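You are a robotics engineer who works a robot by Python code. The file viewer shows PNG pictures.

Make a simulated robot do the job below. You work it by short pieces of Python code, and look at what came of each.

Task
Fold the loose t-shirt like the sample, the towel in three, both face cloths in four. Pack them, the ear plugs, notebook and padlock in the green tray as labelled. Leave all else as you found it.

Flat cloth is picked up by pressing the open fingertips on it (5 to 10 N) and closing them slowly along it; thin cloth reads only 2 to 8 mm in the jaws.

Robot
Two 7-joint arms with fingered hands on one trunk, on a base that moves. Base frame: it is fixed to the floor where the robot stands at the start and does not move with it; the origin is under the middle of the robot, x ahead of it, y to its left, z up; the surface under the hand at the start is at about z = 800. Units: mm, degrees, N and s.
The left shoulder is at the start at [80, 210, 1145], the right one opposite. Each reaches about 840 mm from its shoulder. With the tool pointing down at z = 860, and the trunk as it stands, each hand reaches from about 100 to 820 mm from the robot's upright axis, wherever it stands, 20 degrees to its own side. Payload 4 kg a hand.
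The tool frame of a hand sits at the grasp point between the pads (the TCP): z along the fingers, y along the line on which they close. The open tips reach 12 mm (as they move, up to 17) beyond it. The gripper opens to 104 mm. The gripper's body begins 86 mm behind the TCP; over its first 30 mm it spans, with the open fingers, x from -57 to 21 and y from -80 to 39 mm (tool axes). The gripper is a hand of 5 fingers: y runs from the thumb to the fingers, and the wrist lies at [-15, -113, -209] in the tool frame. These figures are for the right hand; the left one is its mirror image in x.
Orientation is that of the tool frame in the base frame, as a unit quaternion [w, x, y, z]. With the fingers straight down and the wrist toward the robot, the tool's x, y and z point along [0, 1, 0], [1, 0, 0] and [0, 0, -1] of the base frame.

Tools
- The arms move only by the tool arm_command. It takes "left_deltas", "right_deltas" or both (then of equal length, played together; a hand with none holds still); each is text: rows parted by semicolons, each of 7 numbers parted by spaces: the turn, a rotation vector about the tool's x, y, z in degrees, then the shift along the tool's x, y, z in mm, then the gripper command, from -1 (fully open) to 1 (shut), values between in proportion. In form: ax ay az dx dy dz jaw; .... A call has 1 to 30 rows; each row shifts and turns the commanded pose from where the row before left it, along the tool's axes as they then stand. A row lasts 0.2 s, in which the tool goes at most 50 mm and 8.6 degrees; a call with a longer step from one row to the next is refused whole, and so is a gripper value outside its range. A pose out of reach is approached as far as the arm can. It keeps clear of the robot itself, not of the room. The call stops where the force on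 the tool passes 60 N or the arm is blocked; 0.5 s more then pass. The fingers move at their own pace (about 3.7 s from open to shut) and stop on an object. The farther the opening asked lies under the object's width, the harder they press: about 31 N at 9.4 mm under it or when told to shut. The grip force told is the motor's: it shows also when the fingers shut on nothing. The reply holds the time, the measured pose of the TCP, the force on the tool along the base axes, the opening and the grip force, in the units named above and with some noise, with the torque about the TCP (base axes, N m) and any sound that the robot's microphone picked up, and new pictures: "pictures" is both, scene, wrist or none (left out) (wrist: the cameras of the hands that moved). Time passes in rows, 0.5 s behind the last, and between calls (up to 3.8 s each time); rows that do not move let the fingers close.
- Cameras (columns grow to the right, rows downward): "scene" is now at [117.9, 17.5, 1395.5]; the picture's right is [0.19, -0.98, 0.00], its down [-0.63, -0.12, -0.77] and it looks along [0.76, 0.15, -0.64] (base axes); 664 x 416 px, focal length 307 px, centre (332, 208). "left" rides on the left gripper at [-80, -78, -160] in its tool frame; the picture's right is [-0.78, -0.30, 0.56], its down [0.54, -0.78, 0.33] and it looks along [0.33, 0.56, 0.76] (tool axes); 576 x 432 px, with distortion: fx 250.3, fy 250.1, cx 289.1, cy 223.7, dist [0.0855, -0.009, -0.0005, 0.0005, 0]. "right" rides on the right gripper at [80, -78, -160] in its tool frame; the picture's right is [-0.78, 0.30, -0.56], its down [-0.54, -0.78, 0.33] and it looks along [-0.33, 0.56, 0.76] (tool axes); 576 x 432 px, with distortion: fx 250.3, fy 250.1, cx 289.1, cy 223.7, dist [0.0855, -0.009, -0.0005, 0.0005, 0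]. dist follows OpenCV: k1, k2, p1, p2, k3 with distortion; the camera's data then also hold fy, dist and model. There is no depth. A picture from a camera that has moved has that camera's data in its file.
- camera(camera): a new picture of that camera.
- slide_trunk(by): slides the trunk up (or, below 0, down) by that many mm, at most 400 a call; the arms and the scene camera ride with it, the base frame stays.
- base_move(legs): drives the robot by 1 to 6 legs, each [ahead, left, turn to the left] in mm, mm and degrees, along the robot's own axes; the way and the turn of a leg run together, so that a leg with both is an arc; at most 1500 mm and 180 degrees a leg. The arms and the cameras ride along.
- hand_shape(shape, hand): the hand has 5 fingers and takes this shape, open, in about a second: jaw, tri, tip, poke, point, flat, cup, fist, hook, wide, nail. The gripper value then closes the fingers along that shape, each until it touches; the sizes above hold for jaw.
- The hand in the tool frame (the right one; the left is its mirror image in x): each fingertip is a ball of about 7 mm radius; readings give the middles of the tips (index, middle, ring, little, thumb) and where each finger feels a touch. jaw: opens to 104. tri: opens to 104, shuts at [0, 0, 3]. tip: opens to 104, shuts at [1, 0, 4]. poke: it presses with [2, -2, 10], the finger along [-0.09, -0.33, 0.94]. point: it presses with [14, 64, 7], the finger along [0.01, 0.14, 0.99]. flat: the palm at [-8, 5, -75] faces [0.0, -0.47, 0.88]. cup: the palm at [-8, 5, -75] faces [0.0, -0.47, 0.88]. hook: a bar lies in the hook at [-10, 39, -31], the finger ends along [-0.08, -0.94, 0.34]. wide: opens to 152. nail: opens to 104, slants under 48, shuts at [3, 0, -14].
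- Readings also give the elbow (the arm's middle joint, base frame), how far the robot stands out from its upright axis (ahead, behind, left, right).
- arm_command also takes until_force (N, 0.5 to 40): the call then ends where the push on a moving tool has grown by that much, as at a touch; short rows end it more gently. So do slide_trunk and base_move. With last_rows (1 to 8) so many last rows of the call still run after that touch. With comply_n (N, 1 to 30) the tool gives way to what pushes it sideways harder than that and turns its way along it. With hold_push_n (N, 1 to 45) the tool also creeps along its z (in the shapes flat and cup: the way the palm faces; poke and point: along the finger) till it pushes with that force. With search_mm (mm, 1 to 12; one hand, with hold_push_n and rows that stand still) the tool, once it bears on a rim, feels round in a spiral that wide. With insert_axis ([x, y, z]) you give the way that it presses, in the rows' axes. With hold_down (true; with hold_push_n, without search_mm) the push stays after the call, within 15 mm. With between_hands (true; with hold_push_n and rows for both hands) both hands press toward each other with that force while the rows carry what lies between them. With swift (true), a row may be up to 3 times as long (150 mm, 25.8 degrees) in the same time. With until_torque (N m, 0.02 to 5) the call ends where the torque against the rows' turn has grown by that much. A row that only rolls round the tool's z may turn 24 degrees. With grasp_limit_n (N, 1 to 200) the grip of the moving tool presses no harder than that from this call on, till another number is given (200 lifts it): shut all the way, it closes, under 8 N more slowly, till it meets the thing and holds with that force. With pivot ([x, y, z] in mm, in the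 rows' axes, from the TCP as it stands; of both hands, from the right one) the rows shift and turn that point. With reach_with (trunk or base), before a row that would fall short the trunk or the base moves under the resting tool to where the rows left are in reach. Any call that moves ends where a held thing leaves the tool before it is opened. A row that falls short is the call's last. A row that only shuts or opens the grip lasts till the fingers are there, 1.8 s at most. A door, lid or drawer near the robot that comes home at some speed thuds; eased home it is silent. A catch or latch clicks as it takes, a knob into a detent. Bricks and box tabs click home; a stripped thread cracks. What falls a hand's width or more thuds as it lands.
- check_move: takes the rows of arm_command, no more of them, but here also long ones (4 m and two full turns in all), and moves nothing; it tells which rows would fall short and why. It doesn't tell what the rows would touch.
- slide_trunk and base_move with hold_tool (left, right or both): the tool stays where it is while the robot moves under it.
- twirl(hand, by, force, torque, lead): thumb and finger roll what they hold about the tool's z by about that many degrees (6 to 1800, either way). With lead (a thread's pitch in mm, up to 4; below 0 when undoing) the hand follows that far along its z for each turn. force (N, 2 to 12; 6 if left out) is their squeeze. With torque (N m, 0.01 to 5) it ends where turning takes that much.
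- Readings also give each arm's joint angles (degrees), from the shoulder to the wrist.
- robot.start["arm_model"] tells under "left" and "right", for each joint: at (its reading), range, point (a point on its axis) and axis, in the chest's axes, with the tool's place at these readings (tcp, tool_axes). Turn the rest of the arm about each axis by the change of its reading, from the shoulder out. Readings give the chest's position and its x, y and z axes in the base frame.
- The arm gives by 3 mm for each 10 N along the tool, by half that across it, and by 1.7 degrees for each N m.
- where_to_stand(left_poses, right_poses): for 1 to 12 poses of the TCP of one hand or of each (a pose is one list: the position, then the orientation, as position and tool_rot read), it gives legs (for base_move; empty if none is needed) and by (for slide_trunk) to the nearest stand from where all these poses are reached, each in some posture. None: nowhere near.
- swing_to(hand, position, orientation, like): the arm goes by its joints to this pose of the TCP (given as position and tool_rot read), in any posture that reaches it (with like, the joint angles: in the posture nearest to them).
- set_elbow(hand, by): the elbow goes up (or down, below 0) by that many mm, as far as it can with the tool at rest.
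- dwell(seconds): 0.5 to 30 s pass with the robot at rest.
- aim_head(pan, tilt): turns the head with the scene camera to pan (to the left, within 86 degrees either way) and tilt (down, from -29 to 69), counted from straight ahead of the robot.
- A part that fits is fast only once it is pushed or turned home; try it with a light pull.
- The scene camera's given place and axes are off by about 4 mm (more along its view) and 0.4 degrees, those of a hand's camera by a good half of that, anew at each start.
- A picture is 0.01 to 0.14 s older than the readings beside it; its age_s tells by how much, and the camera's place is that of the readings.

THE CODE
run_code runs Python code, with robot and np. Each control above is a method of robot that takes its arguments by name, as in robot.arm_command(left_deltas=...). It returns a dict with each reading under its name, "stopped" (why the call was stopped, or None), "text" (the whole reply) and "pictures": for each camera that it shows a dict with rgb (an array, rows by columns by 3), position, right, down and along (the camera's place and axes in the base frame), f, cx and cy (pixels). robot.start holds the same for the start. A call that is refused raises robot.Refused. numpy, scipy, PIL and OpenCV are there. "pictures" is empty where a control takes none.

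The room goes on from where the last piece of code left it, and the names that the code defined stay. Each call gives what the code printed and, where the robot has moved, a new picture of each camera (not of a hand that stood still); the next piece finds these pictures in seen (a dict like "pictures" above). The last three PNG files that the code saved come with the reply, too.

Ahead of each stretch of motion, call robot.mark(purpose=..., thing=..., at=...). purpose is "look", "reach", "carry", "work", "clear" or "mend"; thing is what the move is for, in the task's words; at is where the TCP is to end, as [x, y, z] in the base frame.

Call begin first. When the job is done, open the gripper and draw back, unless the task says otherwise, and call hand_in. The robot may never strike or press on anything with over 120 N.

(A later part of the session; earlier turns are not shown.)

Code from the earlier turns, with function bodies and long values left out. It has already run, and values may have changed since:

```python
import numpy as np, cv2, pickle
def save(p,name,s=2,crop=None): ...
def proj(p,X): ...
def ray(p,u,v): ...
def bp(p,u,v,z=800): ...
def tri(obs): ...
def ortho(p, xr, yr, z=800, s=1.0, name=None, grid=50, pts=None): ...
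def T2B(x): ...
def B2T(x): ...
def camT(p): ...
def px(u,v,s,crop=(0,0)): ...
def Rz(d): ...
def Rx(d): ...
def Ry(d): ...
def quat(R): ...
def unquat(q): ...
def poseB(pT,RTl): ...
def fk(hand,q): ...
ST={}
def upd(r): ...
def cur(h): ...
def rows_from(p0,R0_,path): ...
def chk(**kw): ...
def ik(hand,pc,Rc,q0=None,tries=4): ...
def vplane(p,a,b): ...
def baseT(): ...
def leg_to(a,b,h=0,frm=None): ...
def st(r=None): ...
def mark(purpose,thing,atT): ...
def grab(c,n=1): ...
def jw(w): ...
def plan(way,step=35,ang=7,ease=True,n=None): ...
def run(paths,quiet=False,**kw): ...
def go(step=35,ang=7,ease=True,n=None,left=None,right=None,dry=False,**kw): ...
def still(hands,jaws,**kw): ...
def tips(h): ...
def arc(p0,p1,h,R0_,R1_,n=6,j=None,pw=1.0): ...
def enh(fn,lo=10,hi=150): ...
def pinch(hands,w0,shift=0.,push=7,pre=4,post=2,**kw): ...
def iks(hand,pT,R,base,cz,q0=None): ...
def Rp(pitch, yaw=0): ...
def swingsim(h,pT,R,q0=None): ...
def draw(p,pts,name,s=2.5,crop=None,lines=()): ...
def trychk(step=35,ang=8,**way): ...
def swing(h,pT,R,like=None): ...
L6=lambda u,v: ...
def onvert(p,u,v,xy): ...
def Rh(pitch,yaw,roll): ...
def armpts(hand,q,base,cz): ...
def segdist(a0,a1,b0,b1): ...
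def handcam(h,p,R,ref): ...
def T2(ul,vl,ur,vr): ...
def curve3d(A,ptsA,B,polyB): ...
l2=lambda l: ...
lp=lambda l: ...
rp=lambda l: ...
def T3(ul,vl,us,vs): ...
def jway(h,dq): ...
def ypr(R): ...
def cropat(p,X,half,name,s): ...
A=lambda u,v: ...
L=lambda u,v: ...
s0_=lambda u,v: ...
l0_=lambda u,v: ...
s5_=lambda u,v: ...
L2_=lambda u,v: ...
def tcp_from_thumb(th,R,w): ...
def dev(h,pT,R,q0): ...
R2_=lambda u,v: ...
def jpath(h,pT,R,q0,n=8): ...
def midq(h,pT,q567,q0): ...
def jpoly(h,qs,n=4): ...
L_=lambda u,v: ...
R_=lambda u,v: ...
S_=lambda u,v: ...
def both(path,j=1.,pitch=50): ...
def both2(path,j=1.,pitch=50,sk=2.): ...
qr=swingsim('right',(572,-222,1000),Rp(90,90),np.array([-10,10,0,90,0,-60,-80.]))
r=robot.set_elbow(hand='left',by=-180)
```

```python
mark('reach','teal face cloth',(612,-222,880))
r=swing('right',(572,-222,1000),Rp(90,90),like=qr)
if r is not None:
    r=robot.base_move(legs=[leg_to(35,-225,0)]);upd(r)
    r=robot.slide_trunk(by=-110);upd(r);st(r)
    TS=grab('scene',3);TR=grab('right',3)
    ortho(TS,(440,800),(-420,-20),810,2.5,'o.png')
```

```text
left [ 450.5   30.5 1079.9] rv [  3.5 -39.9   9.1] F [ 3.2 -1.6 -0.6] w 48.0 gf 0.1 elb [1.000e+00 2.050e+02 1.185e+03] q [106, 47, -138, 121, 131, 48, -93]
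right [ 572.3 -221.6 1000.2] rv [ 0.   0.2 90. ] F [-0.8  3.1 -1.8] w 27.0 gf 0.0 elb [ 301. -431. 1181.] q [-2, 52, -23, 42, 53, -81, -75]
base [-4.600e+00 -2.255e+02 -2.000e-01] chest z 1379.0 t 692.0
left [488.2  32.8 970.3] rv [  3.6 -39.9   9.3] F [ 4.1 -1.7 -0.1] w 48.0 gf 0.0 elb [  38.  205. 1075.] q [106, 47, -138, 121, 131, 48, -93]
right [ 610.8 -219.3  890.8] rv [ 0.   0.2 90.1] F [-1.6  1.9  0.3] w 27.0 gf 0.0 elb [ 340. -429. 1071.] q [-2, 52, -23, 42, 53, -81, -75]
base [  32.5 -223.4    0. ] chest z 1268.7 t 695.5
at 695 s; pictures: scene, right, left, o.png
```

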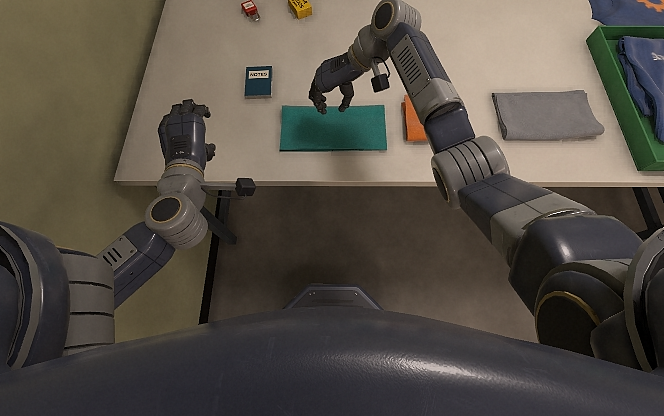

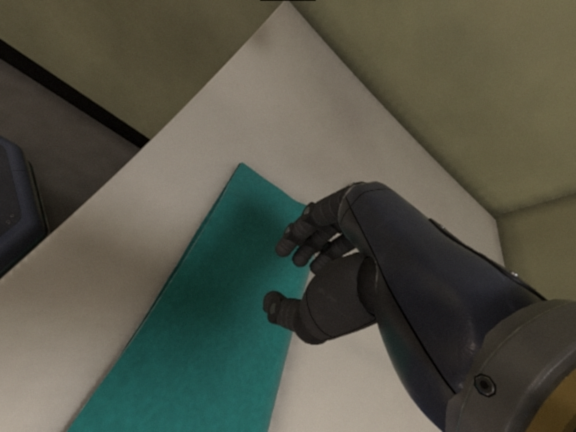

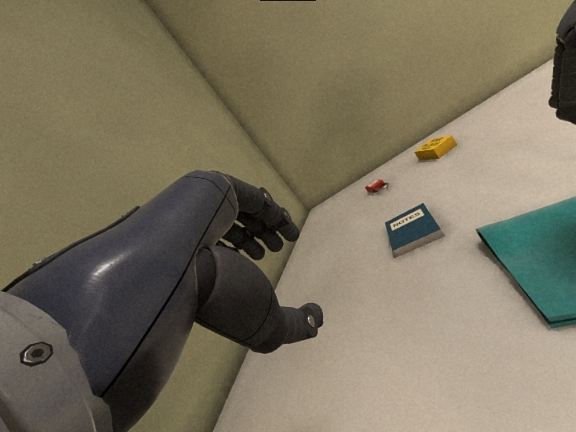

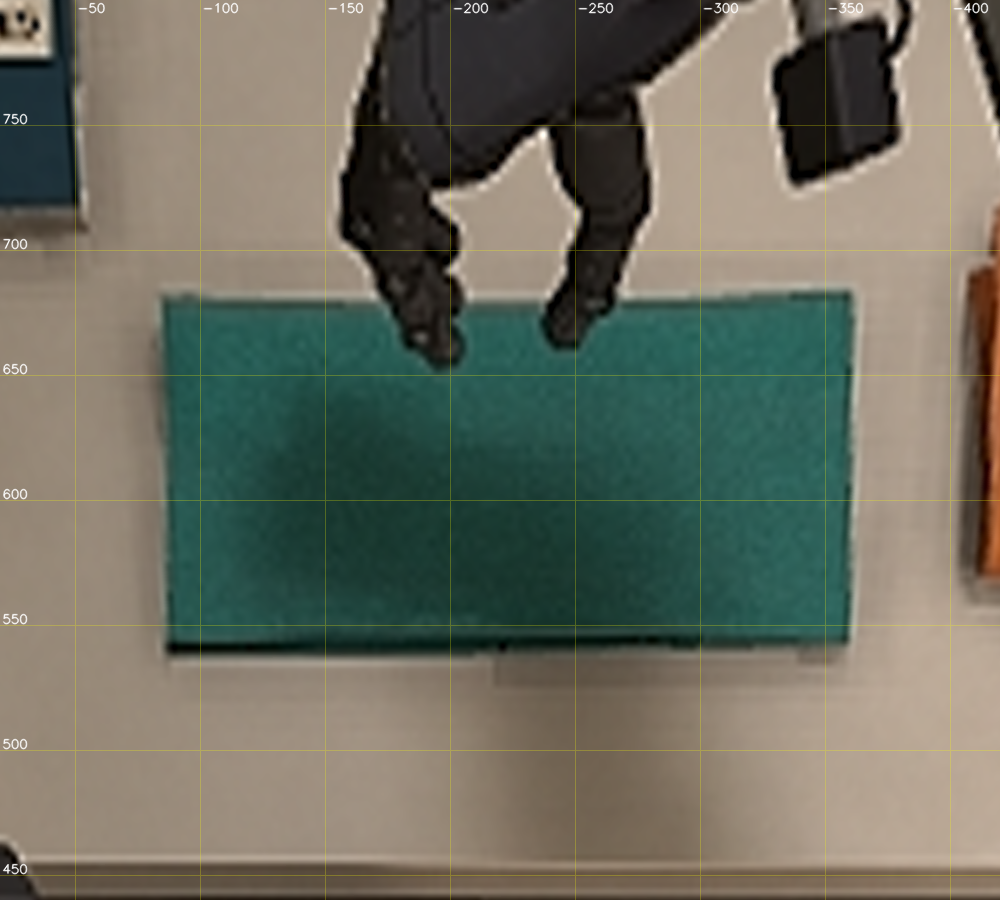

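```python
mark('reach','teal face cloth',(612,-222,817))
r=go(right=[((612,-222,845),Rp(90,90),jw(100)),((612,-222,832),Rp(90,90),jw(100))],n=12,ease=False,pictures='none',quiet=True)
r=go(right=[((612,-222,812),Rp(90,90),jw(100))],step=3,ease=False,until_force=5,pictures='none')
print(tips('right'))
```

```text
STOPPED stopped in row 7 (right hand): the force on the tool changed by as much as was asked; the commanded pose now lies on the row's line, as far along as the tool got
left [488.4  32.5 969.4] rv [  3.6 -39.9   9.3] F [ 3.3 -1.9  0. ] w 48.0 gf 0.0 elb [  39.  205. 1074.] q [106, 47, -138, 121, 131, 48, -93]
right [ 613.5 -221.8  817.3] rv [ 0.2 -0.3 90.1] F [-0.6  1.9  3.6] w 94.6 gf 0.1 elb [ 341. -418. 1072.] q [-5, 53, -21, 27, 55, -72, -86]
base [  32.5 -223.4    0. ] chest z 1268.7 t 700.2
[[ 607.1 -165.2  814.9]
 [ 624.2 -164.9  813.2]
 [ 641.  -163.2  818.4]
 [ 656.8 -166.   836.2]
 [ 614.3 -279.6  814.9]]
at 700 s; pictures: scene, right
```

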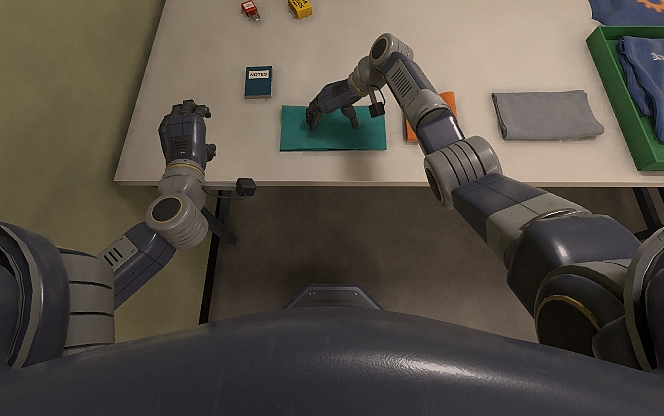

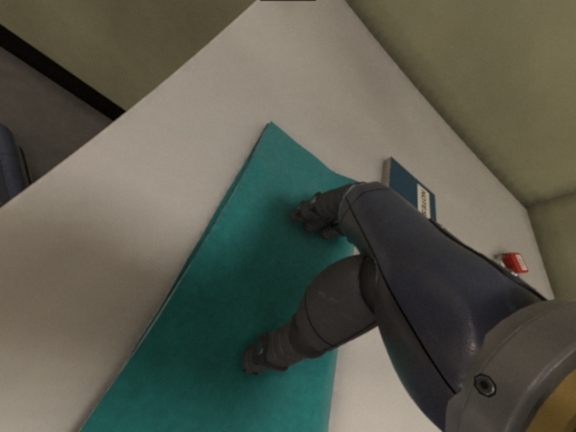

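```python
z=cur('right')[0][2]
mark('work','teal face cloth',(566,-222,z))
r=go(right=[((613,-222,z),Rp(90,55),None),((602,-222,z),Rp(90,20),None),((585,-222,z),Rp(90,-3),None),((567,-222,z),Rp(90,-4),None)],step=8,ang=5,hold_push_n=5,pictures='none')
TS=grab('scene',3);TR=grab('right',3)
ortho(TS,(400,760),(-420,-20),810,2.5,'o.png')
```

```text
left [488.1  32.7 969.6] rv [  3.6 -39.9   9.3] F [ 3.4 -2.  -0.2] w 48.0 gf 0.0 elb [  39.  205. 1074.] q [106, 47, -138, 121, 131, 48, -93]
right [ 567.9 -221.4  816.8] rv [-0.  -0.6 -3.9] F [3.2 1.9 5.2] w 92.5 gf 0.2 elb [ 209. -405.  985.] q [-19, 23, -17, 72, -19, -66, 44]
base [  32.5 -223.4    0. ] chest z 1268.8 t 705.1
at 706 s; pictures: scene, right, o.png
```

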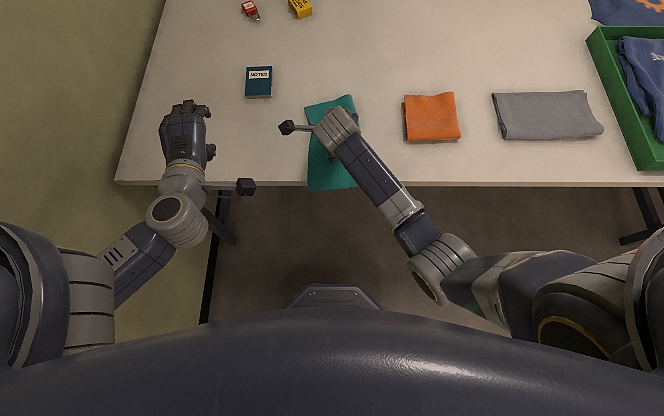

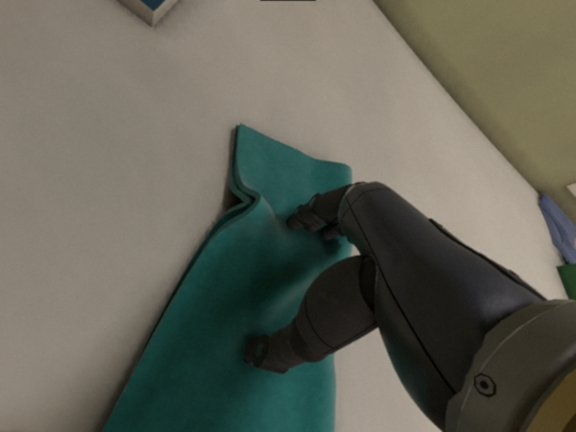

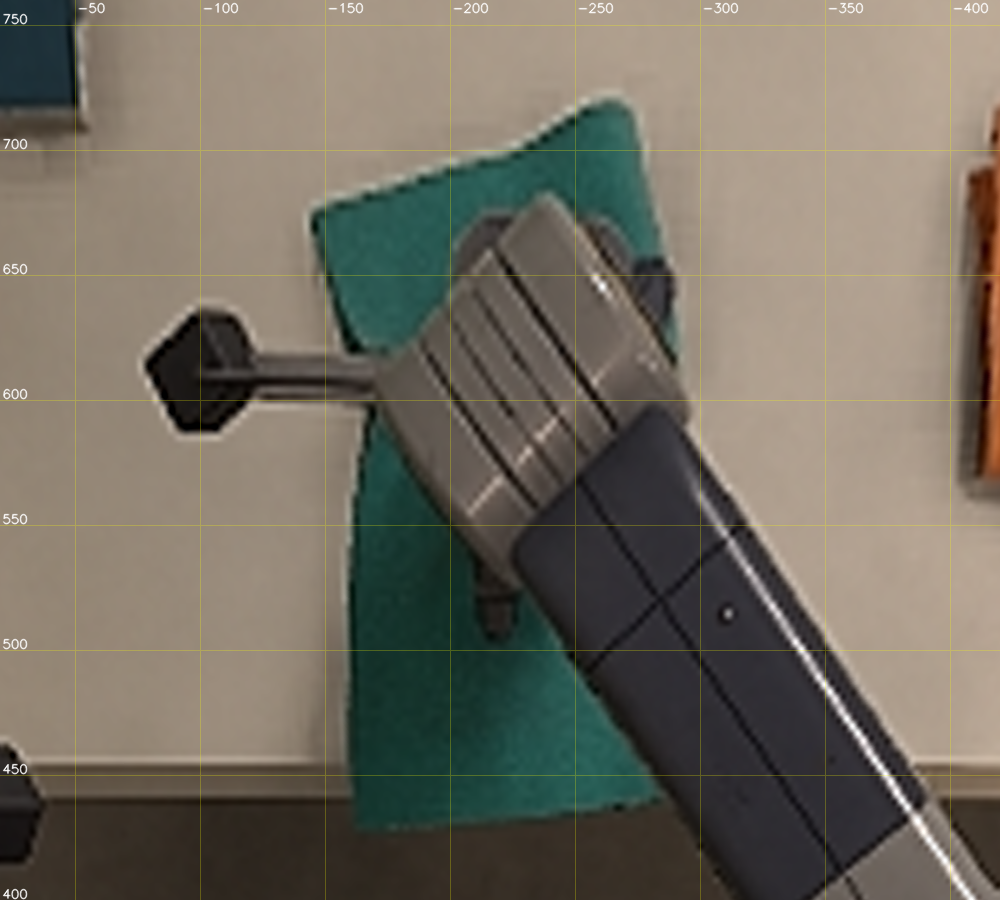

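```python
p,R0_=cur('right');th=tips('right')[4];off=R0_.T@(th-p)
R1=Rp(78,0);R2=Rp(76,6)
d=np.array([-15,-17,0.])
mark('mend','teal face cloth',th+d-R2@off)
r=go(right=[(th-R1@off,R1,None),(th+d-R2@off,R2,None)],step=5,ang=4,hold_push_n=4,pictures='none')
print(tips('right'))
TS=grab('scene',3);TR=grab('right',3)
ortho(TS,(400,760),(-420,-20),810,2.5,'o.png')
```

```text
left [488.1  33.1 969.4] rv [  3.6 -39.9   9.3] F [ 3.2 -1.6 -0.3] w 48.0 gf 0.1 elb [  39.  205. 1074.] q [106, 47, -138, 121, 131, 48, -93]
right [ 550.5 -227.7  826.4] rv [  0.7 -13.2   5.7] F [0.  4.2 7.9] w 90.3 gf 0.0 elb [ 148. -429.  970.] q [-15, 10, -19, 83, -25, -50, 39]
base [  32.5 -223.4    0. ] chest z 1268.8 t 708.0
[[ 605.5 -215.8  836. ]
 [ 606.8 -233.7  835.6]
 [ 609.8 -249.6  840.4]
 [ 604.7 -266.   857.1]
 [ 501.5 -230.5  812.6]]
at 709 s; pictures: scene, right, o.png
```

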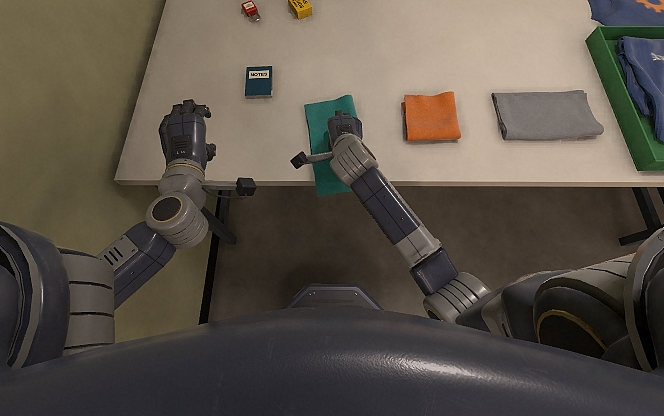

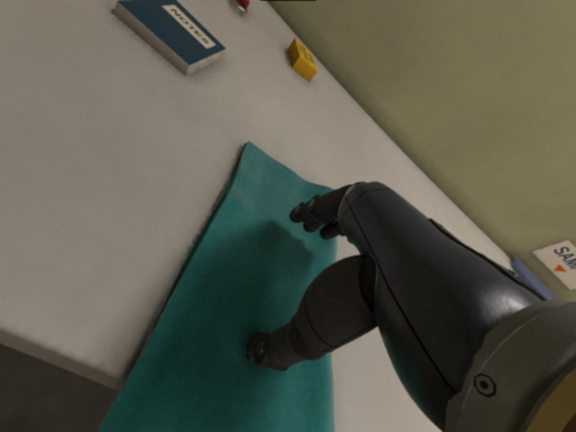

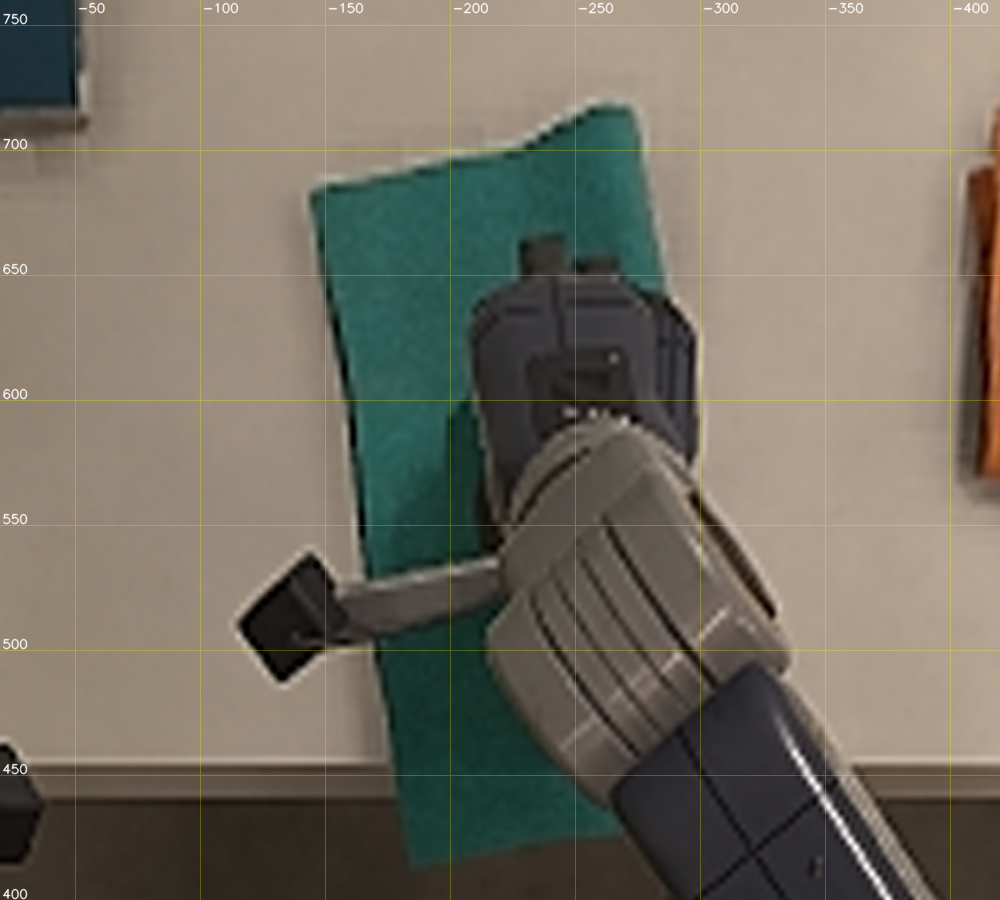

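```python
YW=8.5;U=np.array([np.cos(np.radians(YW)),np.sin(np.radians(YW)),0]);O=np.array([422,-251,0.])
def SP(s,z): return O+s*U+[0,0,z]
mark('reach','teal face cloth',SP(30,800))
way=[(SP(118,850),Rp(73,7),jw(86)),(SP(50,875),Rp(50,YW),jw(68)),(SP(-4,848),Rp(34,YW),jw(64)),(SP(-4,806),Rp(31,YW),jw(64)),(SP(28,800),Rp(31,YW),jw(64))]
r=go(right=way,step=22,ang=6,pictures='none')
print(tips('right'))
TS=grab('scene',3);TR=grab('right',3)
ortho(TS,(380,760),(-420,-20),810,2.5,'o.png')
```

```text
left [488.3  32.4 969.5] rv [  3.6 -39.9   9.3] F [ 3.5 -1.4 -0.8] w 48.0 gf 0.0 elb [  39.  205. 1074.] q [106, 47, -138, 121, 131, 48, -93]
right [ 448.9 -248.9  794.1] rv [  4.1 -59.    7.9] F [ 0.6  3.8 -4. ] w 65.0 gf 0.0 elb [  51. -481.  979.] q [-35, -12, -11, 62, -135, -58, 144]
base [  32.5 -223.4    0. ] chest z 1268.7 t 711.9
[[ 471.3 -238.7  825.1]
 [ 473.9 -256.3  825.5]
 [ 472.6 -271.9  828.5]
 [ 466.5 -289.3  837.2]
 [ 431.1 -251.8  757.3]]
at 712 s; pictures: scene, right, o.png
```

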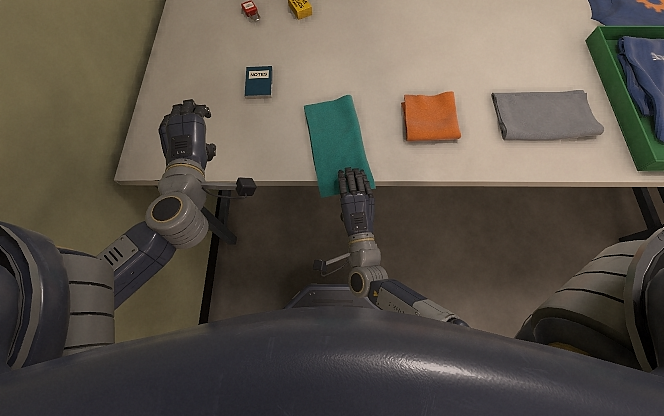

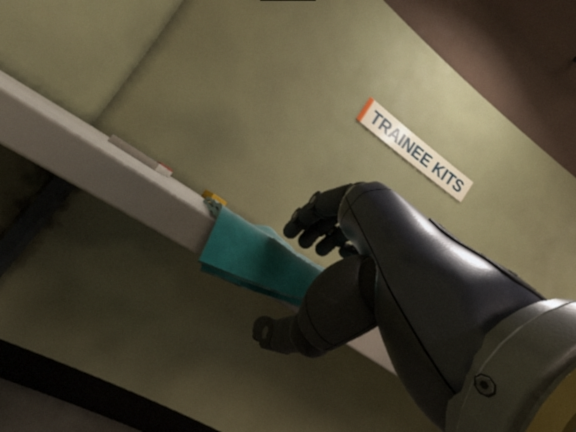

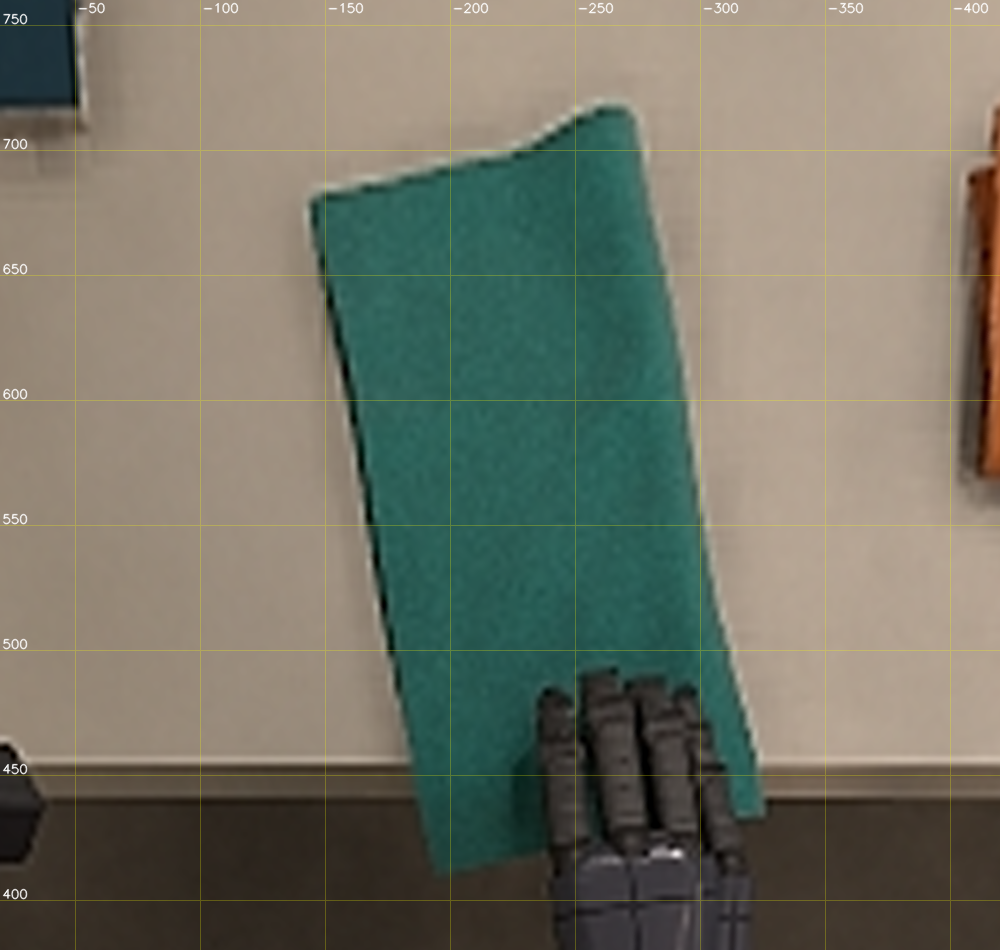

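```python
draw(TR,[],'a.png',6,(180,190,350,340))
uv=proj(TS,np.array([411,-194,810.]));print(uv)
print(tri([(TS,*uv),(TR,200.5,266)]))
draw(TS,[],'c.png',8,(290,85,400,205))
```

```text
[320.62478621 196.8612607 ]
(array([ 428.1, -193.4,  770.2]), array([0.9, 0.9]))
at 712 s; pictures: a.png, c.png
```

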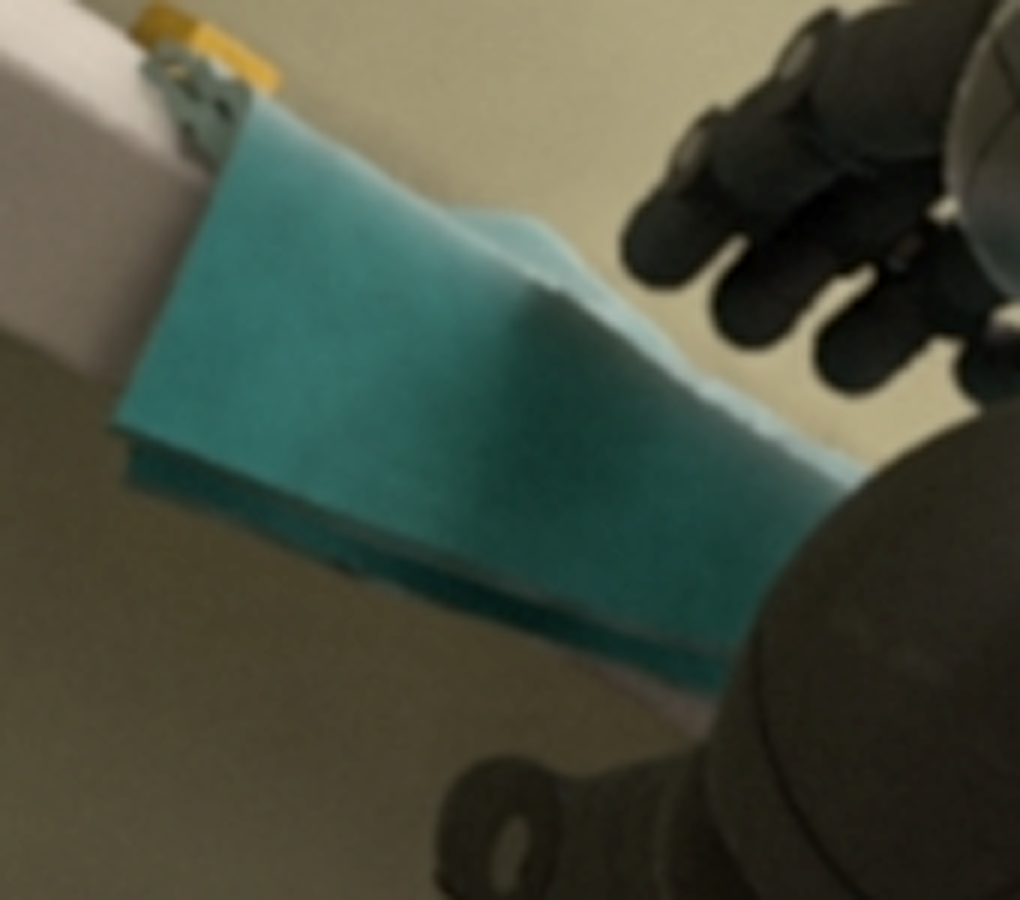

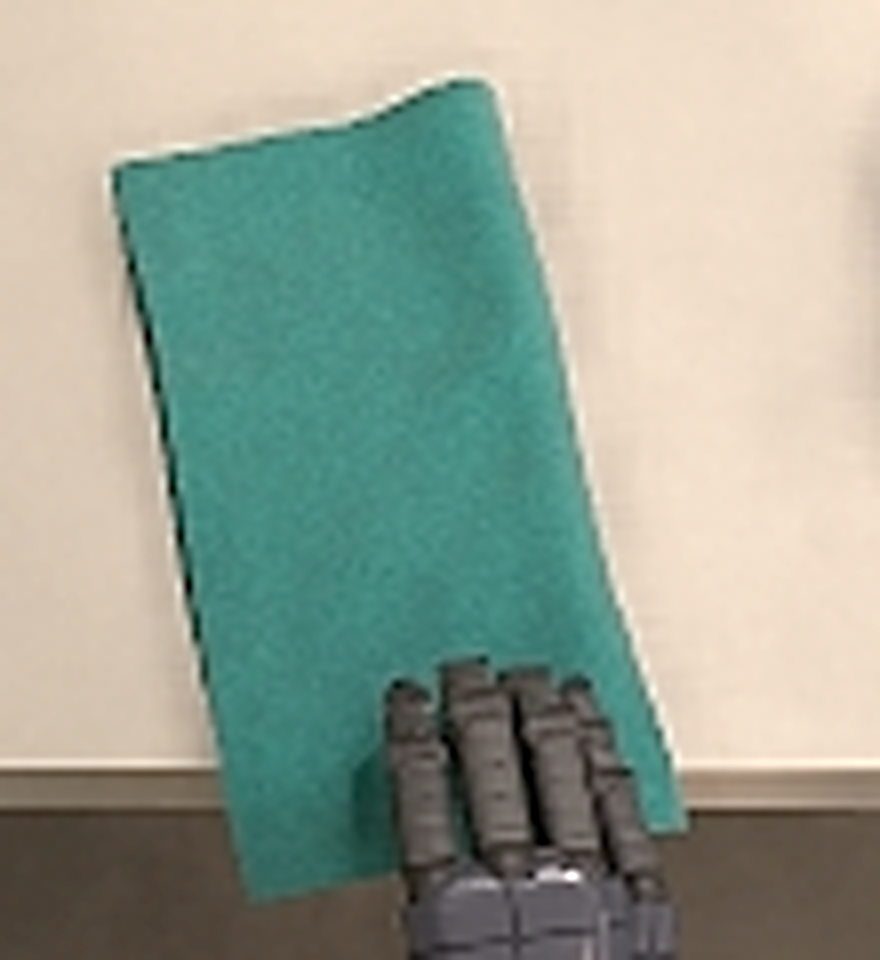

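```python
YW=10.5;U=np.array([np.cos(np.radians(YW)),np.sin(np.radians(YW)),0]);O=np.array([422,-259.5,0.])
R=Rp(31,YW)
def TH_(a,z,w): 
    th=O+U*(a-422)/U[0]+[0,0,z];return (tcp_from_thumb(th,R,w),R,jw(w))
mark('reach','teal face cloth',TH_(441,815,8)[0])
r=go(right=[TH_(447,763,64),TH_(448,788,56),TH_(446,802,50),TH_(442,812,44)],step=8,ang=5,pictures='none')
print(tips('right'))
TR=grab('right',3);draw(TR,[],'a.png',6,(180,190,350,340))
```

```text
left [488.   32.5 969.5] rv [  3.6 -39.9   9.3] F [ 3.3 -1.3 -0.6] w 48.0 gf 0.1 elb [  39.  205. 1074.] q [106, 47, -138, 121, 131, 48, -93]
right [ 454.6 -254.   838.5] rv [  5.5 -58.8   9.3] F [ 1.1  3.4 -3.5] w 43.5 gf 0.1 elb [  26. -491.  988.] q [-32, -17, -9, 75, -138, -48, 143]
base [  32.5 -223.4    0. ] chest z 1269.1 t 714.2
[[ 471.2 -244.9  861.1]
 [ 474.9 -261.1  861. ]
 [ 475.2 -278.   861.9]
 [ 467.8 -294.9  871.4]
 [ 442.7 -256.3  811.2]]
at 714 s; pictures: scene, right, a.png
```

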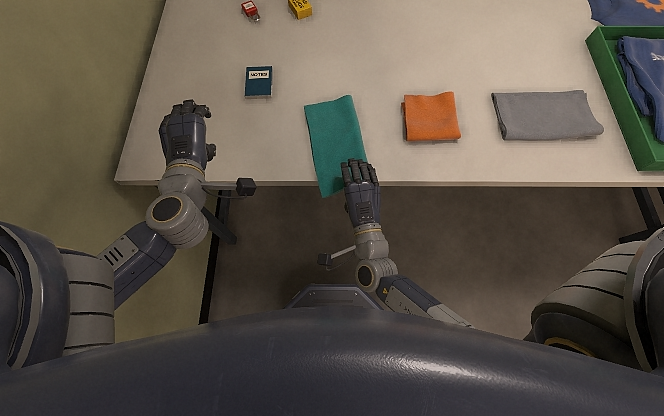

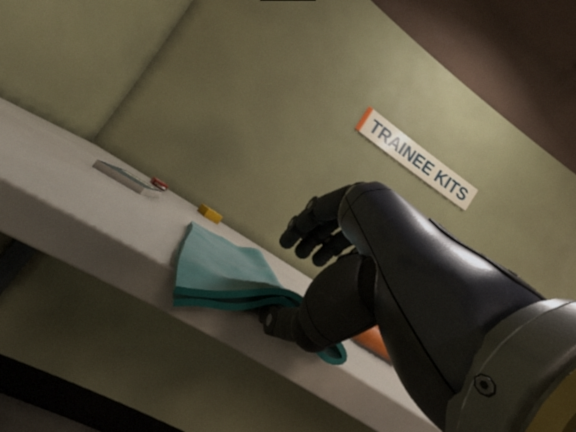

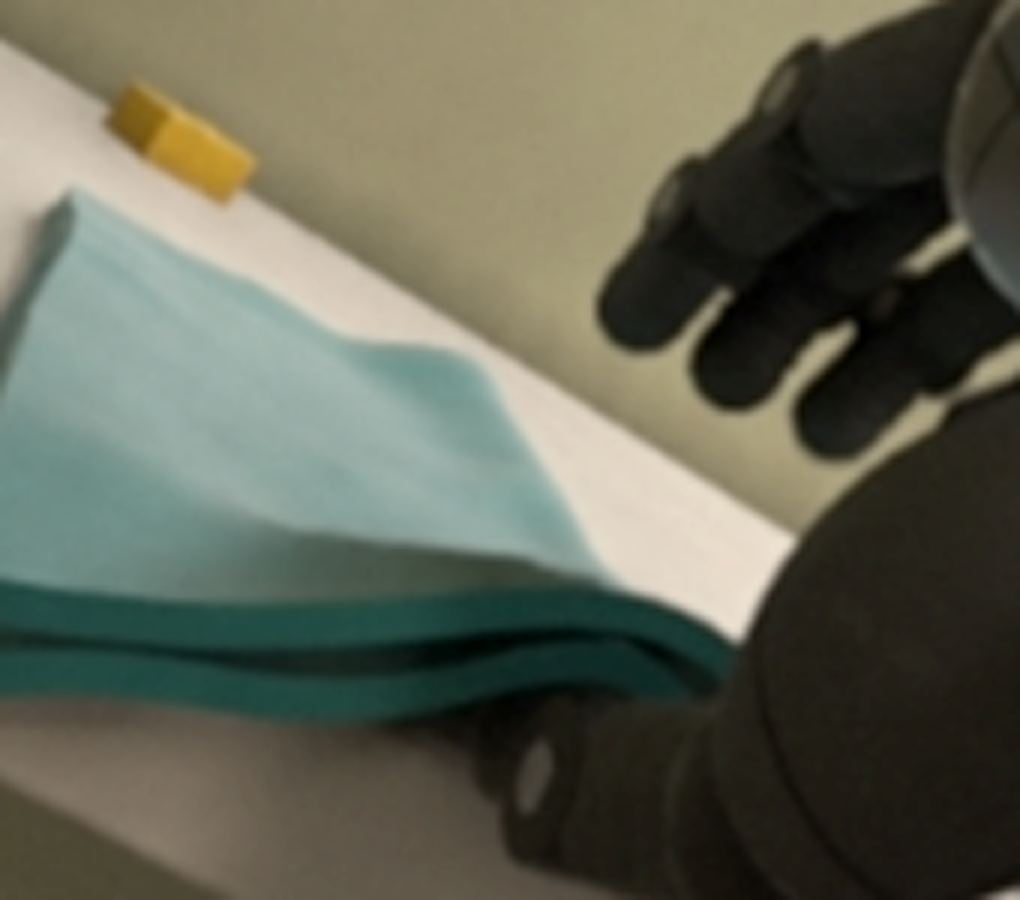

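```python
pc=TH_(442,813,5)[0]
r=go(right=[(pc,R,1.)],n=9,ease=False,pictures='none',quiet=True)
r=still(['right'],[1,1,1],pictures='none')
print(tips('right'))
TS=grab('scene',3);TR=grab('right',3)
ortho(TS,(380,760),(-420,-20),810,2.5,'o.png')
p,Rc=cur('right')
draw(TR,[p+Rc@[x,2,z] for x in (20,40) for z in (3,-7,-17,-27)],'a.png',6,(170,190,350,350))
```

```text
left [488.1  32.4 969.5] rv [  3.6 -39.9   9.3] F [ 3.5 -1.4 -0.6] w 48.0 gf 0.1 elb [  39.  205. 1074.] q [106, 47, -138, 121, 131, 48, -93]
right [ 445.2 -254.5  823.4] rv [  5.5 -58.9   9.3] F [ 2.8  3.4 -3. ] w 0.0 gf 19.6 elb [  27. -492.  988.] q [-33, -17, -10, 72, -138, -52, 144]
base [  32.5 -223.4    0. ] chest z 1269.1 t 717.6
[[ 451.8 -247.4  825. ]
 [ 453.3 -264.5  824.7]
 [ 450.7 -281.7  824.2]
 [ 444.6 -298.8  831.2]
 [ 443.8 -256.2  812.1]]
at 718 s; pictures: scene, right, o.png, a.png
```

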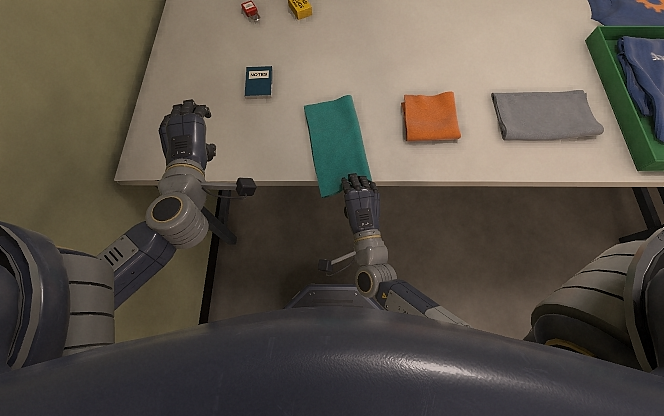

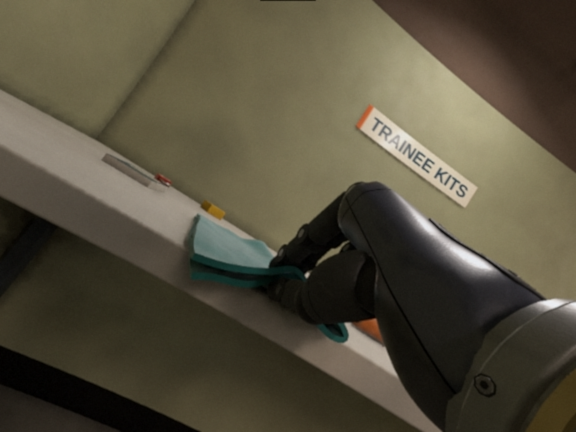

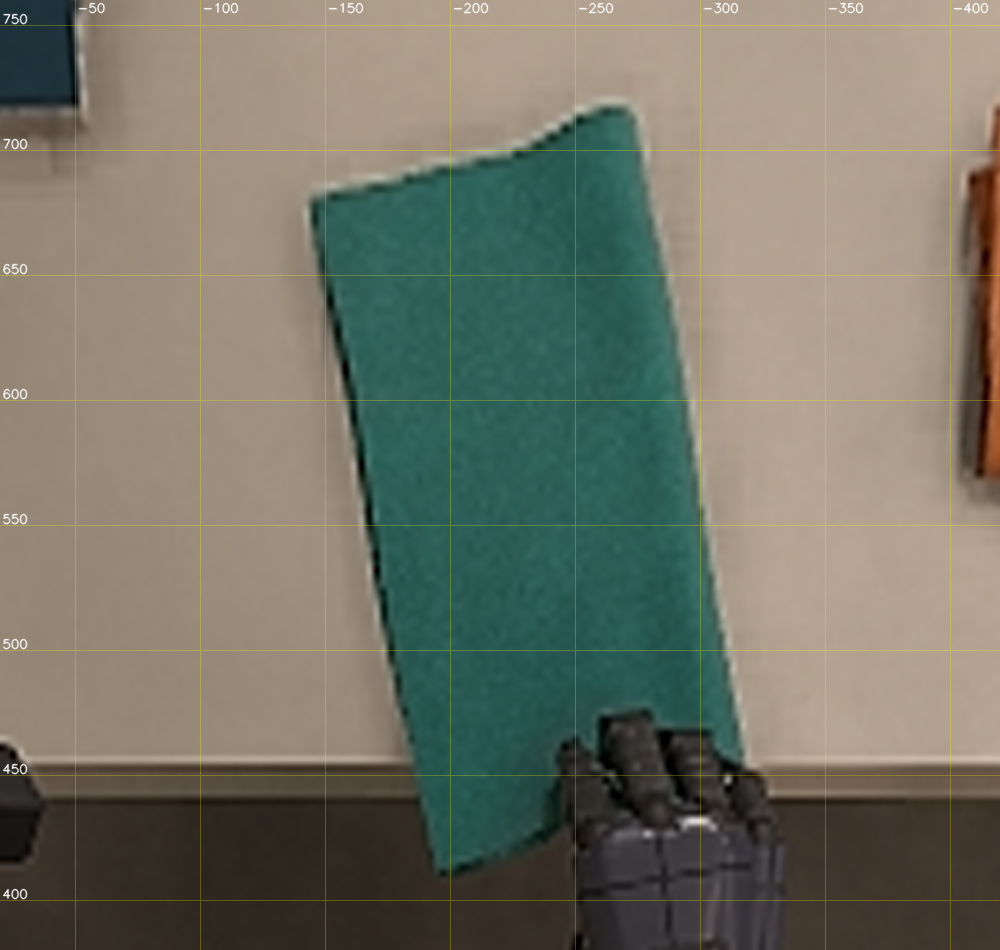

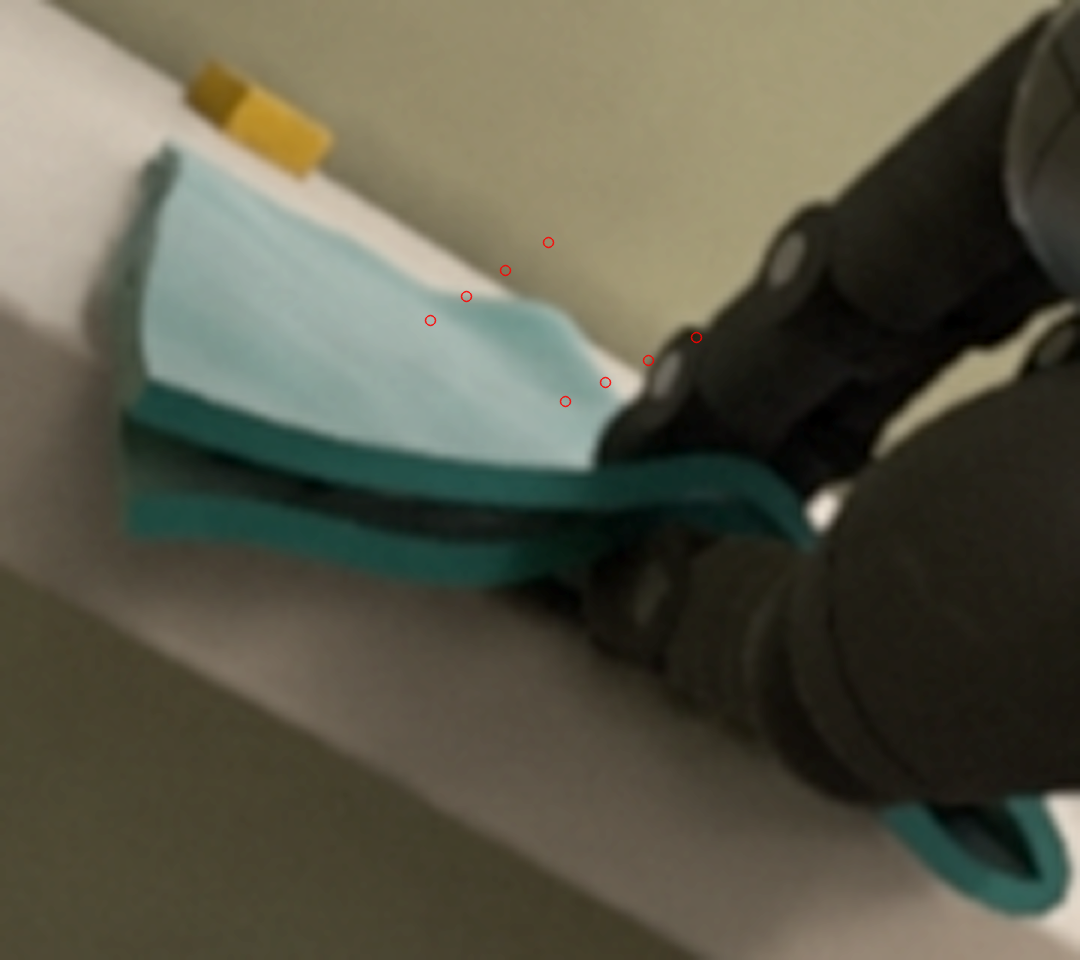

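```python
arcp=[(45,858,42),(85,888,58),(140,905,78),(190,893,94),(220,868,101)]
mark('work','teal face cloth',SP(235,843))
trychk(right=[(SP(s,z),Rp(pt,YW),1.) for s,z,pt in arcp+[(235,843,102)]])
r=go(right=[(SP(s,z),Rp(pt,YW),1.) for s,z,pt in arcp],step=14,ang=5,pictures='none')
TS=grab('scene',3);TR=grab('right',3);TL=grab('left',3)
ortho(TS,(460,780),(-400,-60),810,3,'o.png');draw(TR,[],'a.png',3,(100,130,420,432));draw(TL,[],'b.png',4,(380,180,576,400))
```

```text
11 ['every row is in reach']
left [488.1  32.7 969.6] rv [  3.6 -39.9   9.3] F [ 3.2 -1.3 -0.9] w 48.0 gf 0.1 elb [  38.  205. 1075.] q [106, 47, -138, 121, 131, 48, -93]
right [ 638.4 -218.5  868. ] rv [-1.2 10.5 10.9] F [-0.   3.  -1.2] w 0.0 gf 20.5 elb [ 312. -396. 1045.] q [-12, 45, -22, 53, 7, -71, 19]
base [  32.5 -223.4    0. ] chest z 1269.2 t 722.0
at 722 s; pictures: scene, right, o.png, a.png, b.png
```

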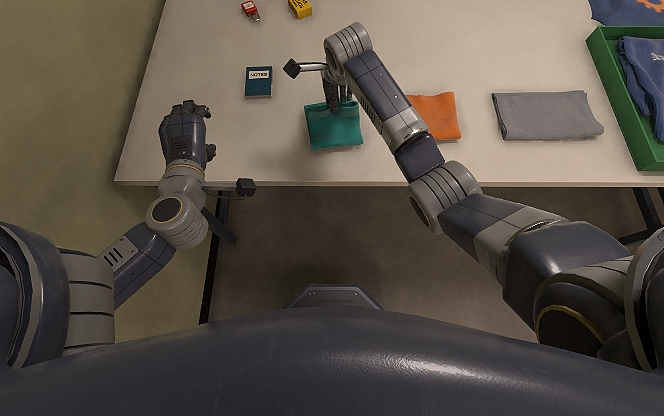

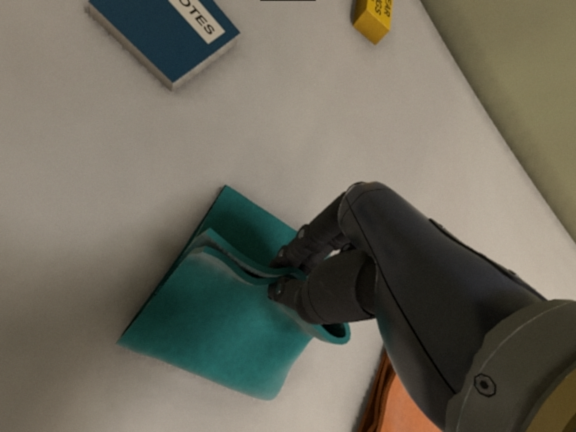

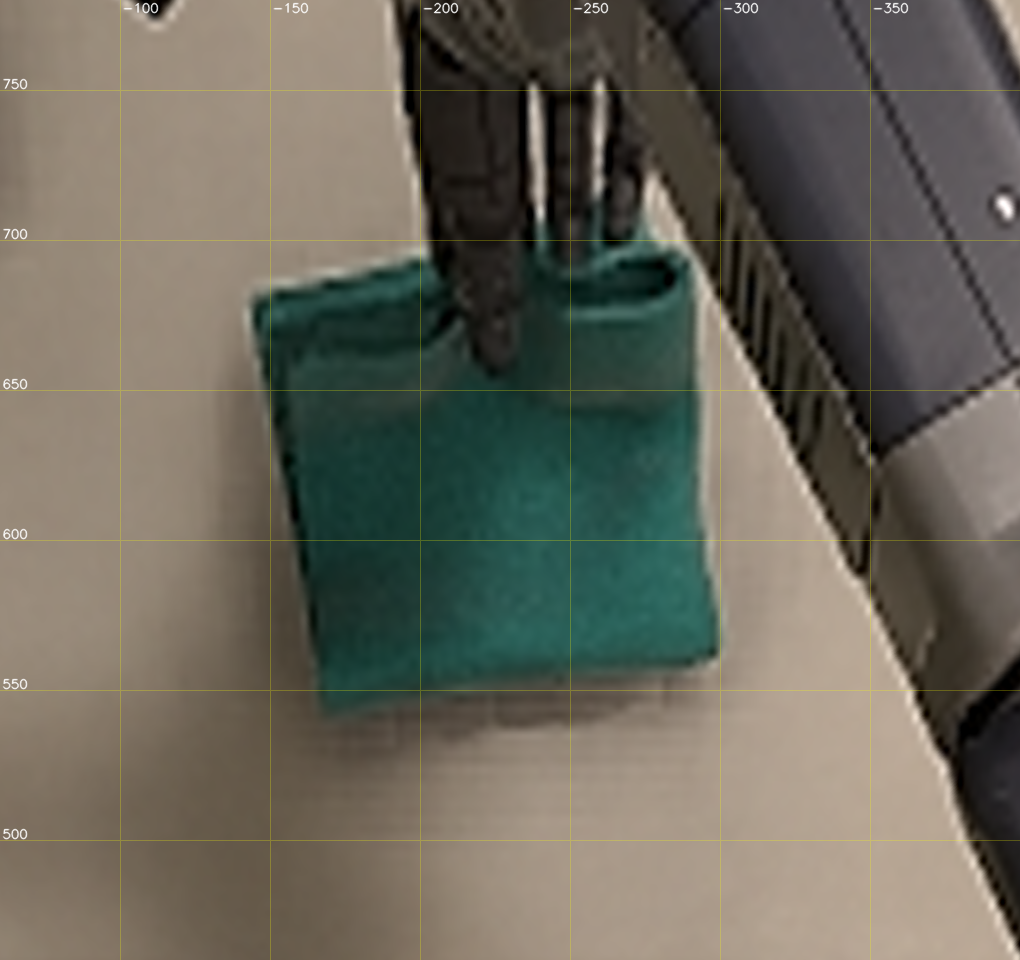

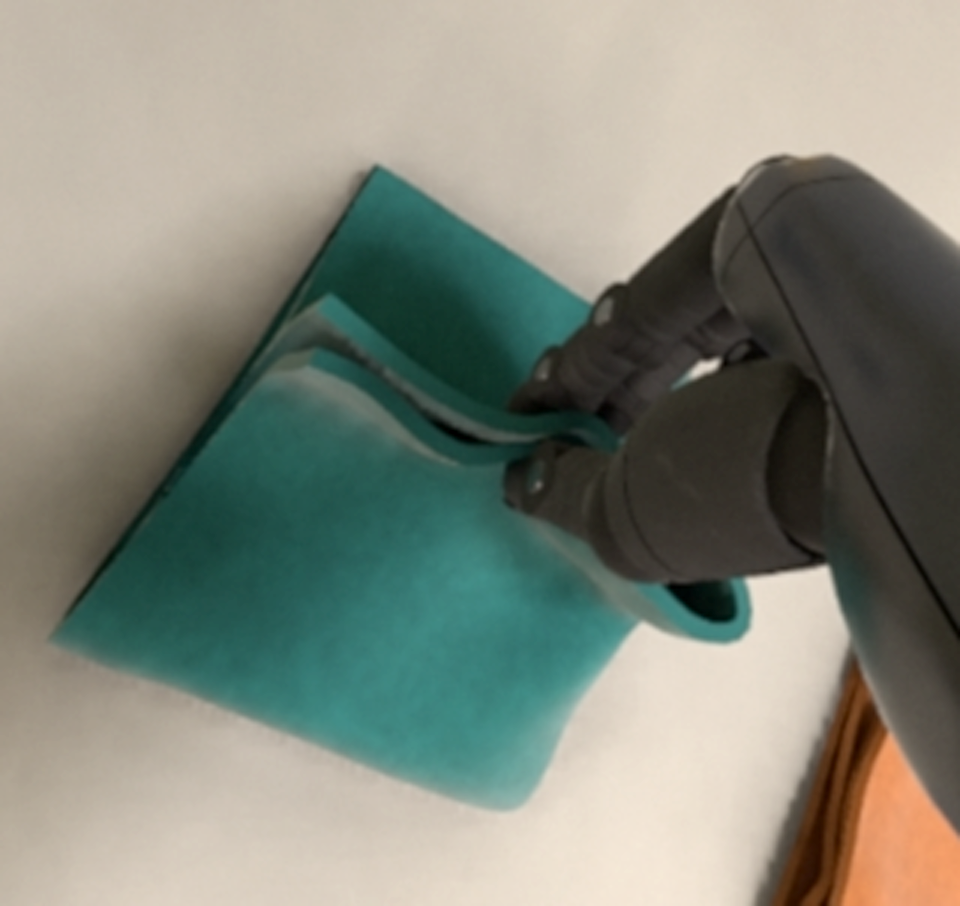

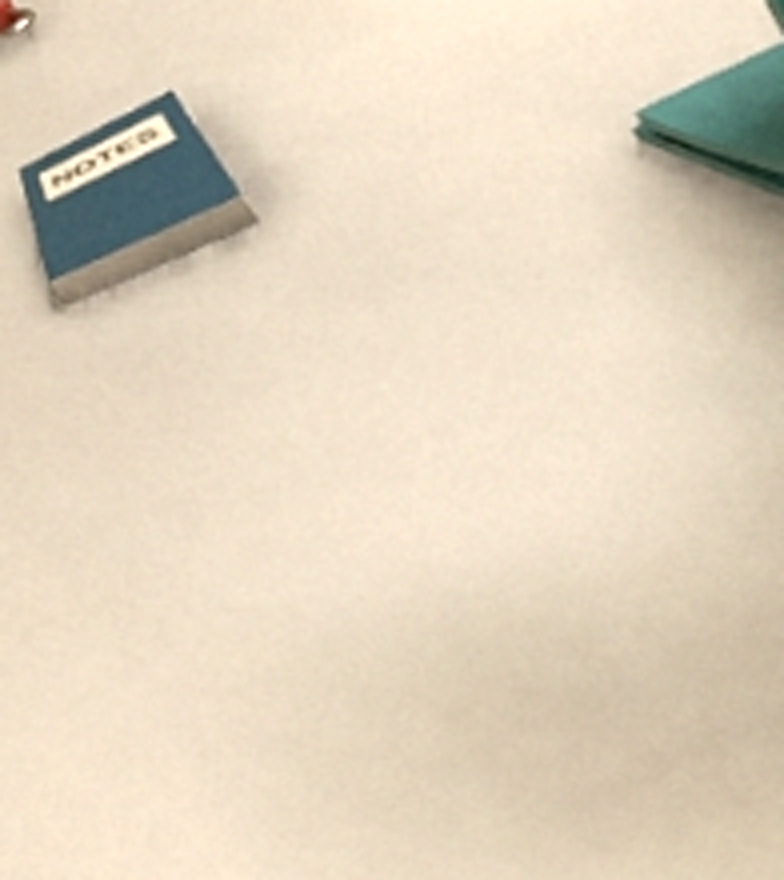

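```python
r=go(right=[(SP(235,843),Rp(102,YW),1.)],step=8,ang=5,pictures='none')
TS=grab('scene',3);TR=grab('right',3)
ortho(TS,(460,780),(-400,-60),810,3,'o.png');draw(TR,[],'a.png',3,(100,130,420,432))
```

```text
left [488.2  32.8 969.5] rv [  3.6 -39.9   9.3] F [ 3.3 -1.  -1. ] w 48.0 gf 0.0 elb [  38.  205. 1075.] q [106, 47, -138, 121, 131, 48, -93]
right [ 653.1 -216.2  842.8] rv [-1.2 12.3 10. ] F [-1.3  4.  -1. ] w 0.0 gf 20.0 elb [ 324. -387. 1059.] q [-14, 49, -21, 42, 8, -65, 19]
base [  32.5 -223.4    0. ] chest z 1269.2 t 723.6
at 724 s; pictures: scene, right, o.png, a.png
```

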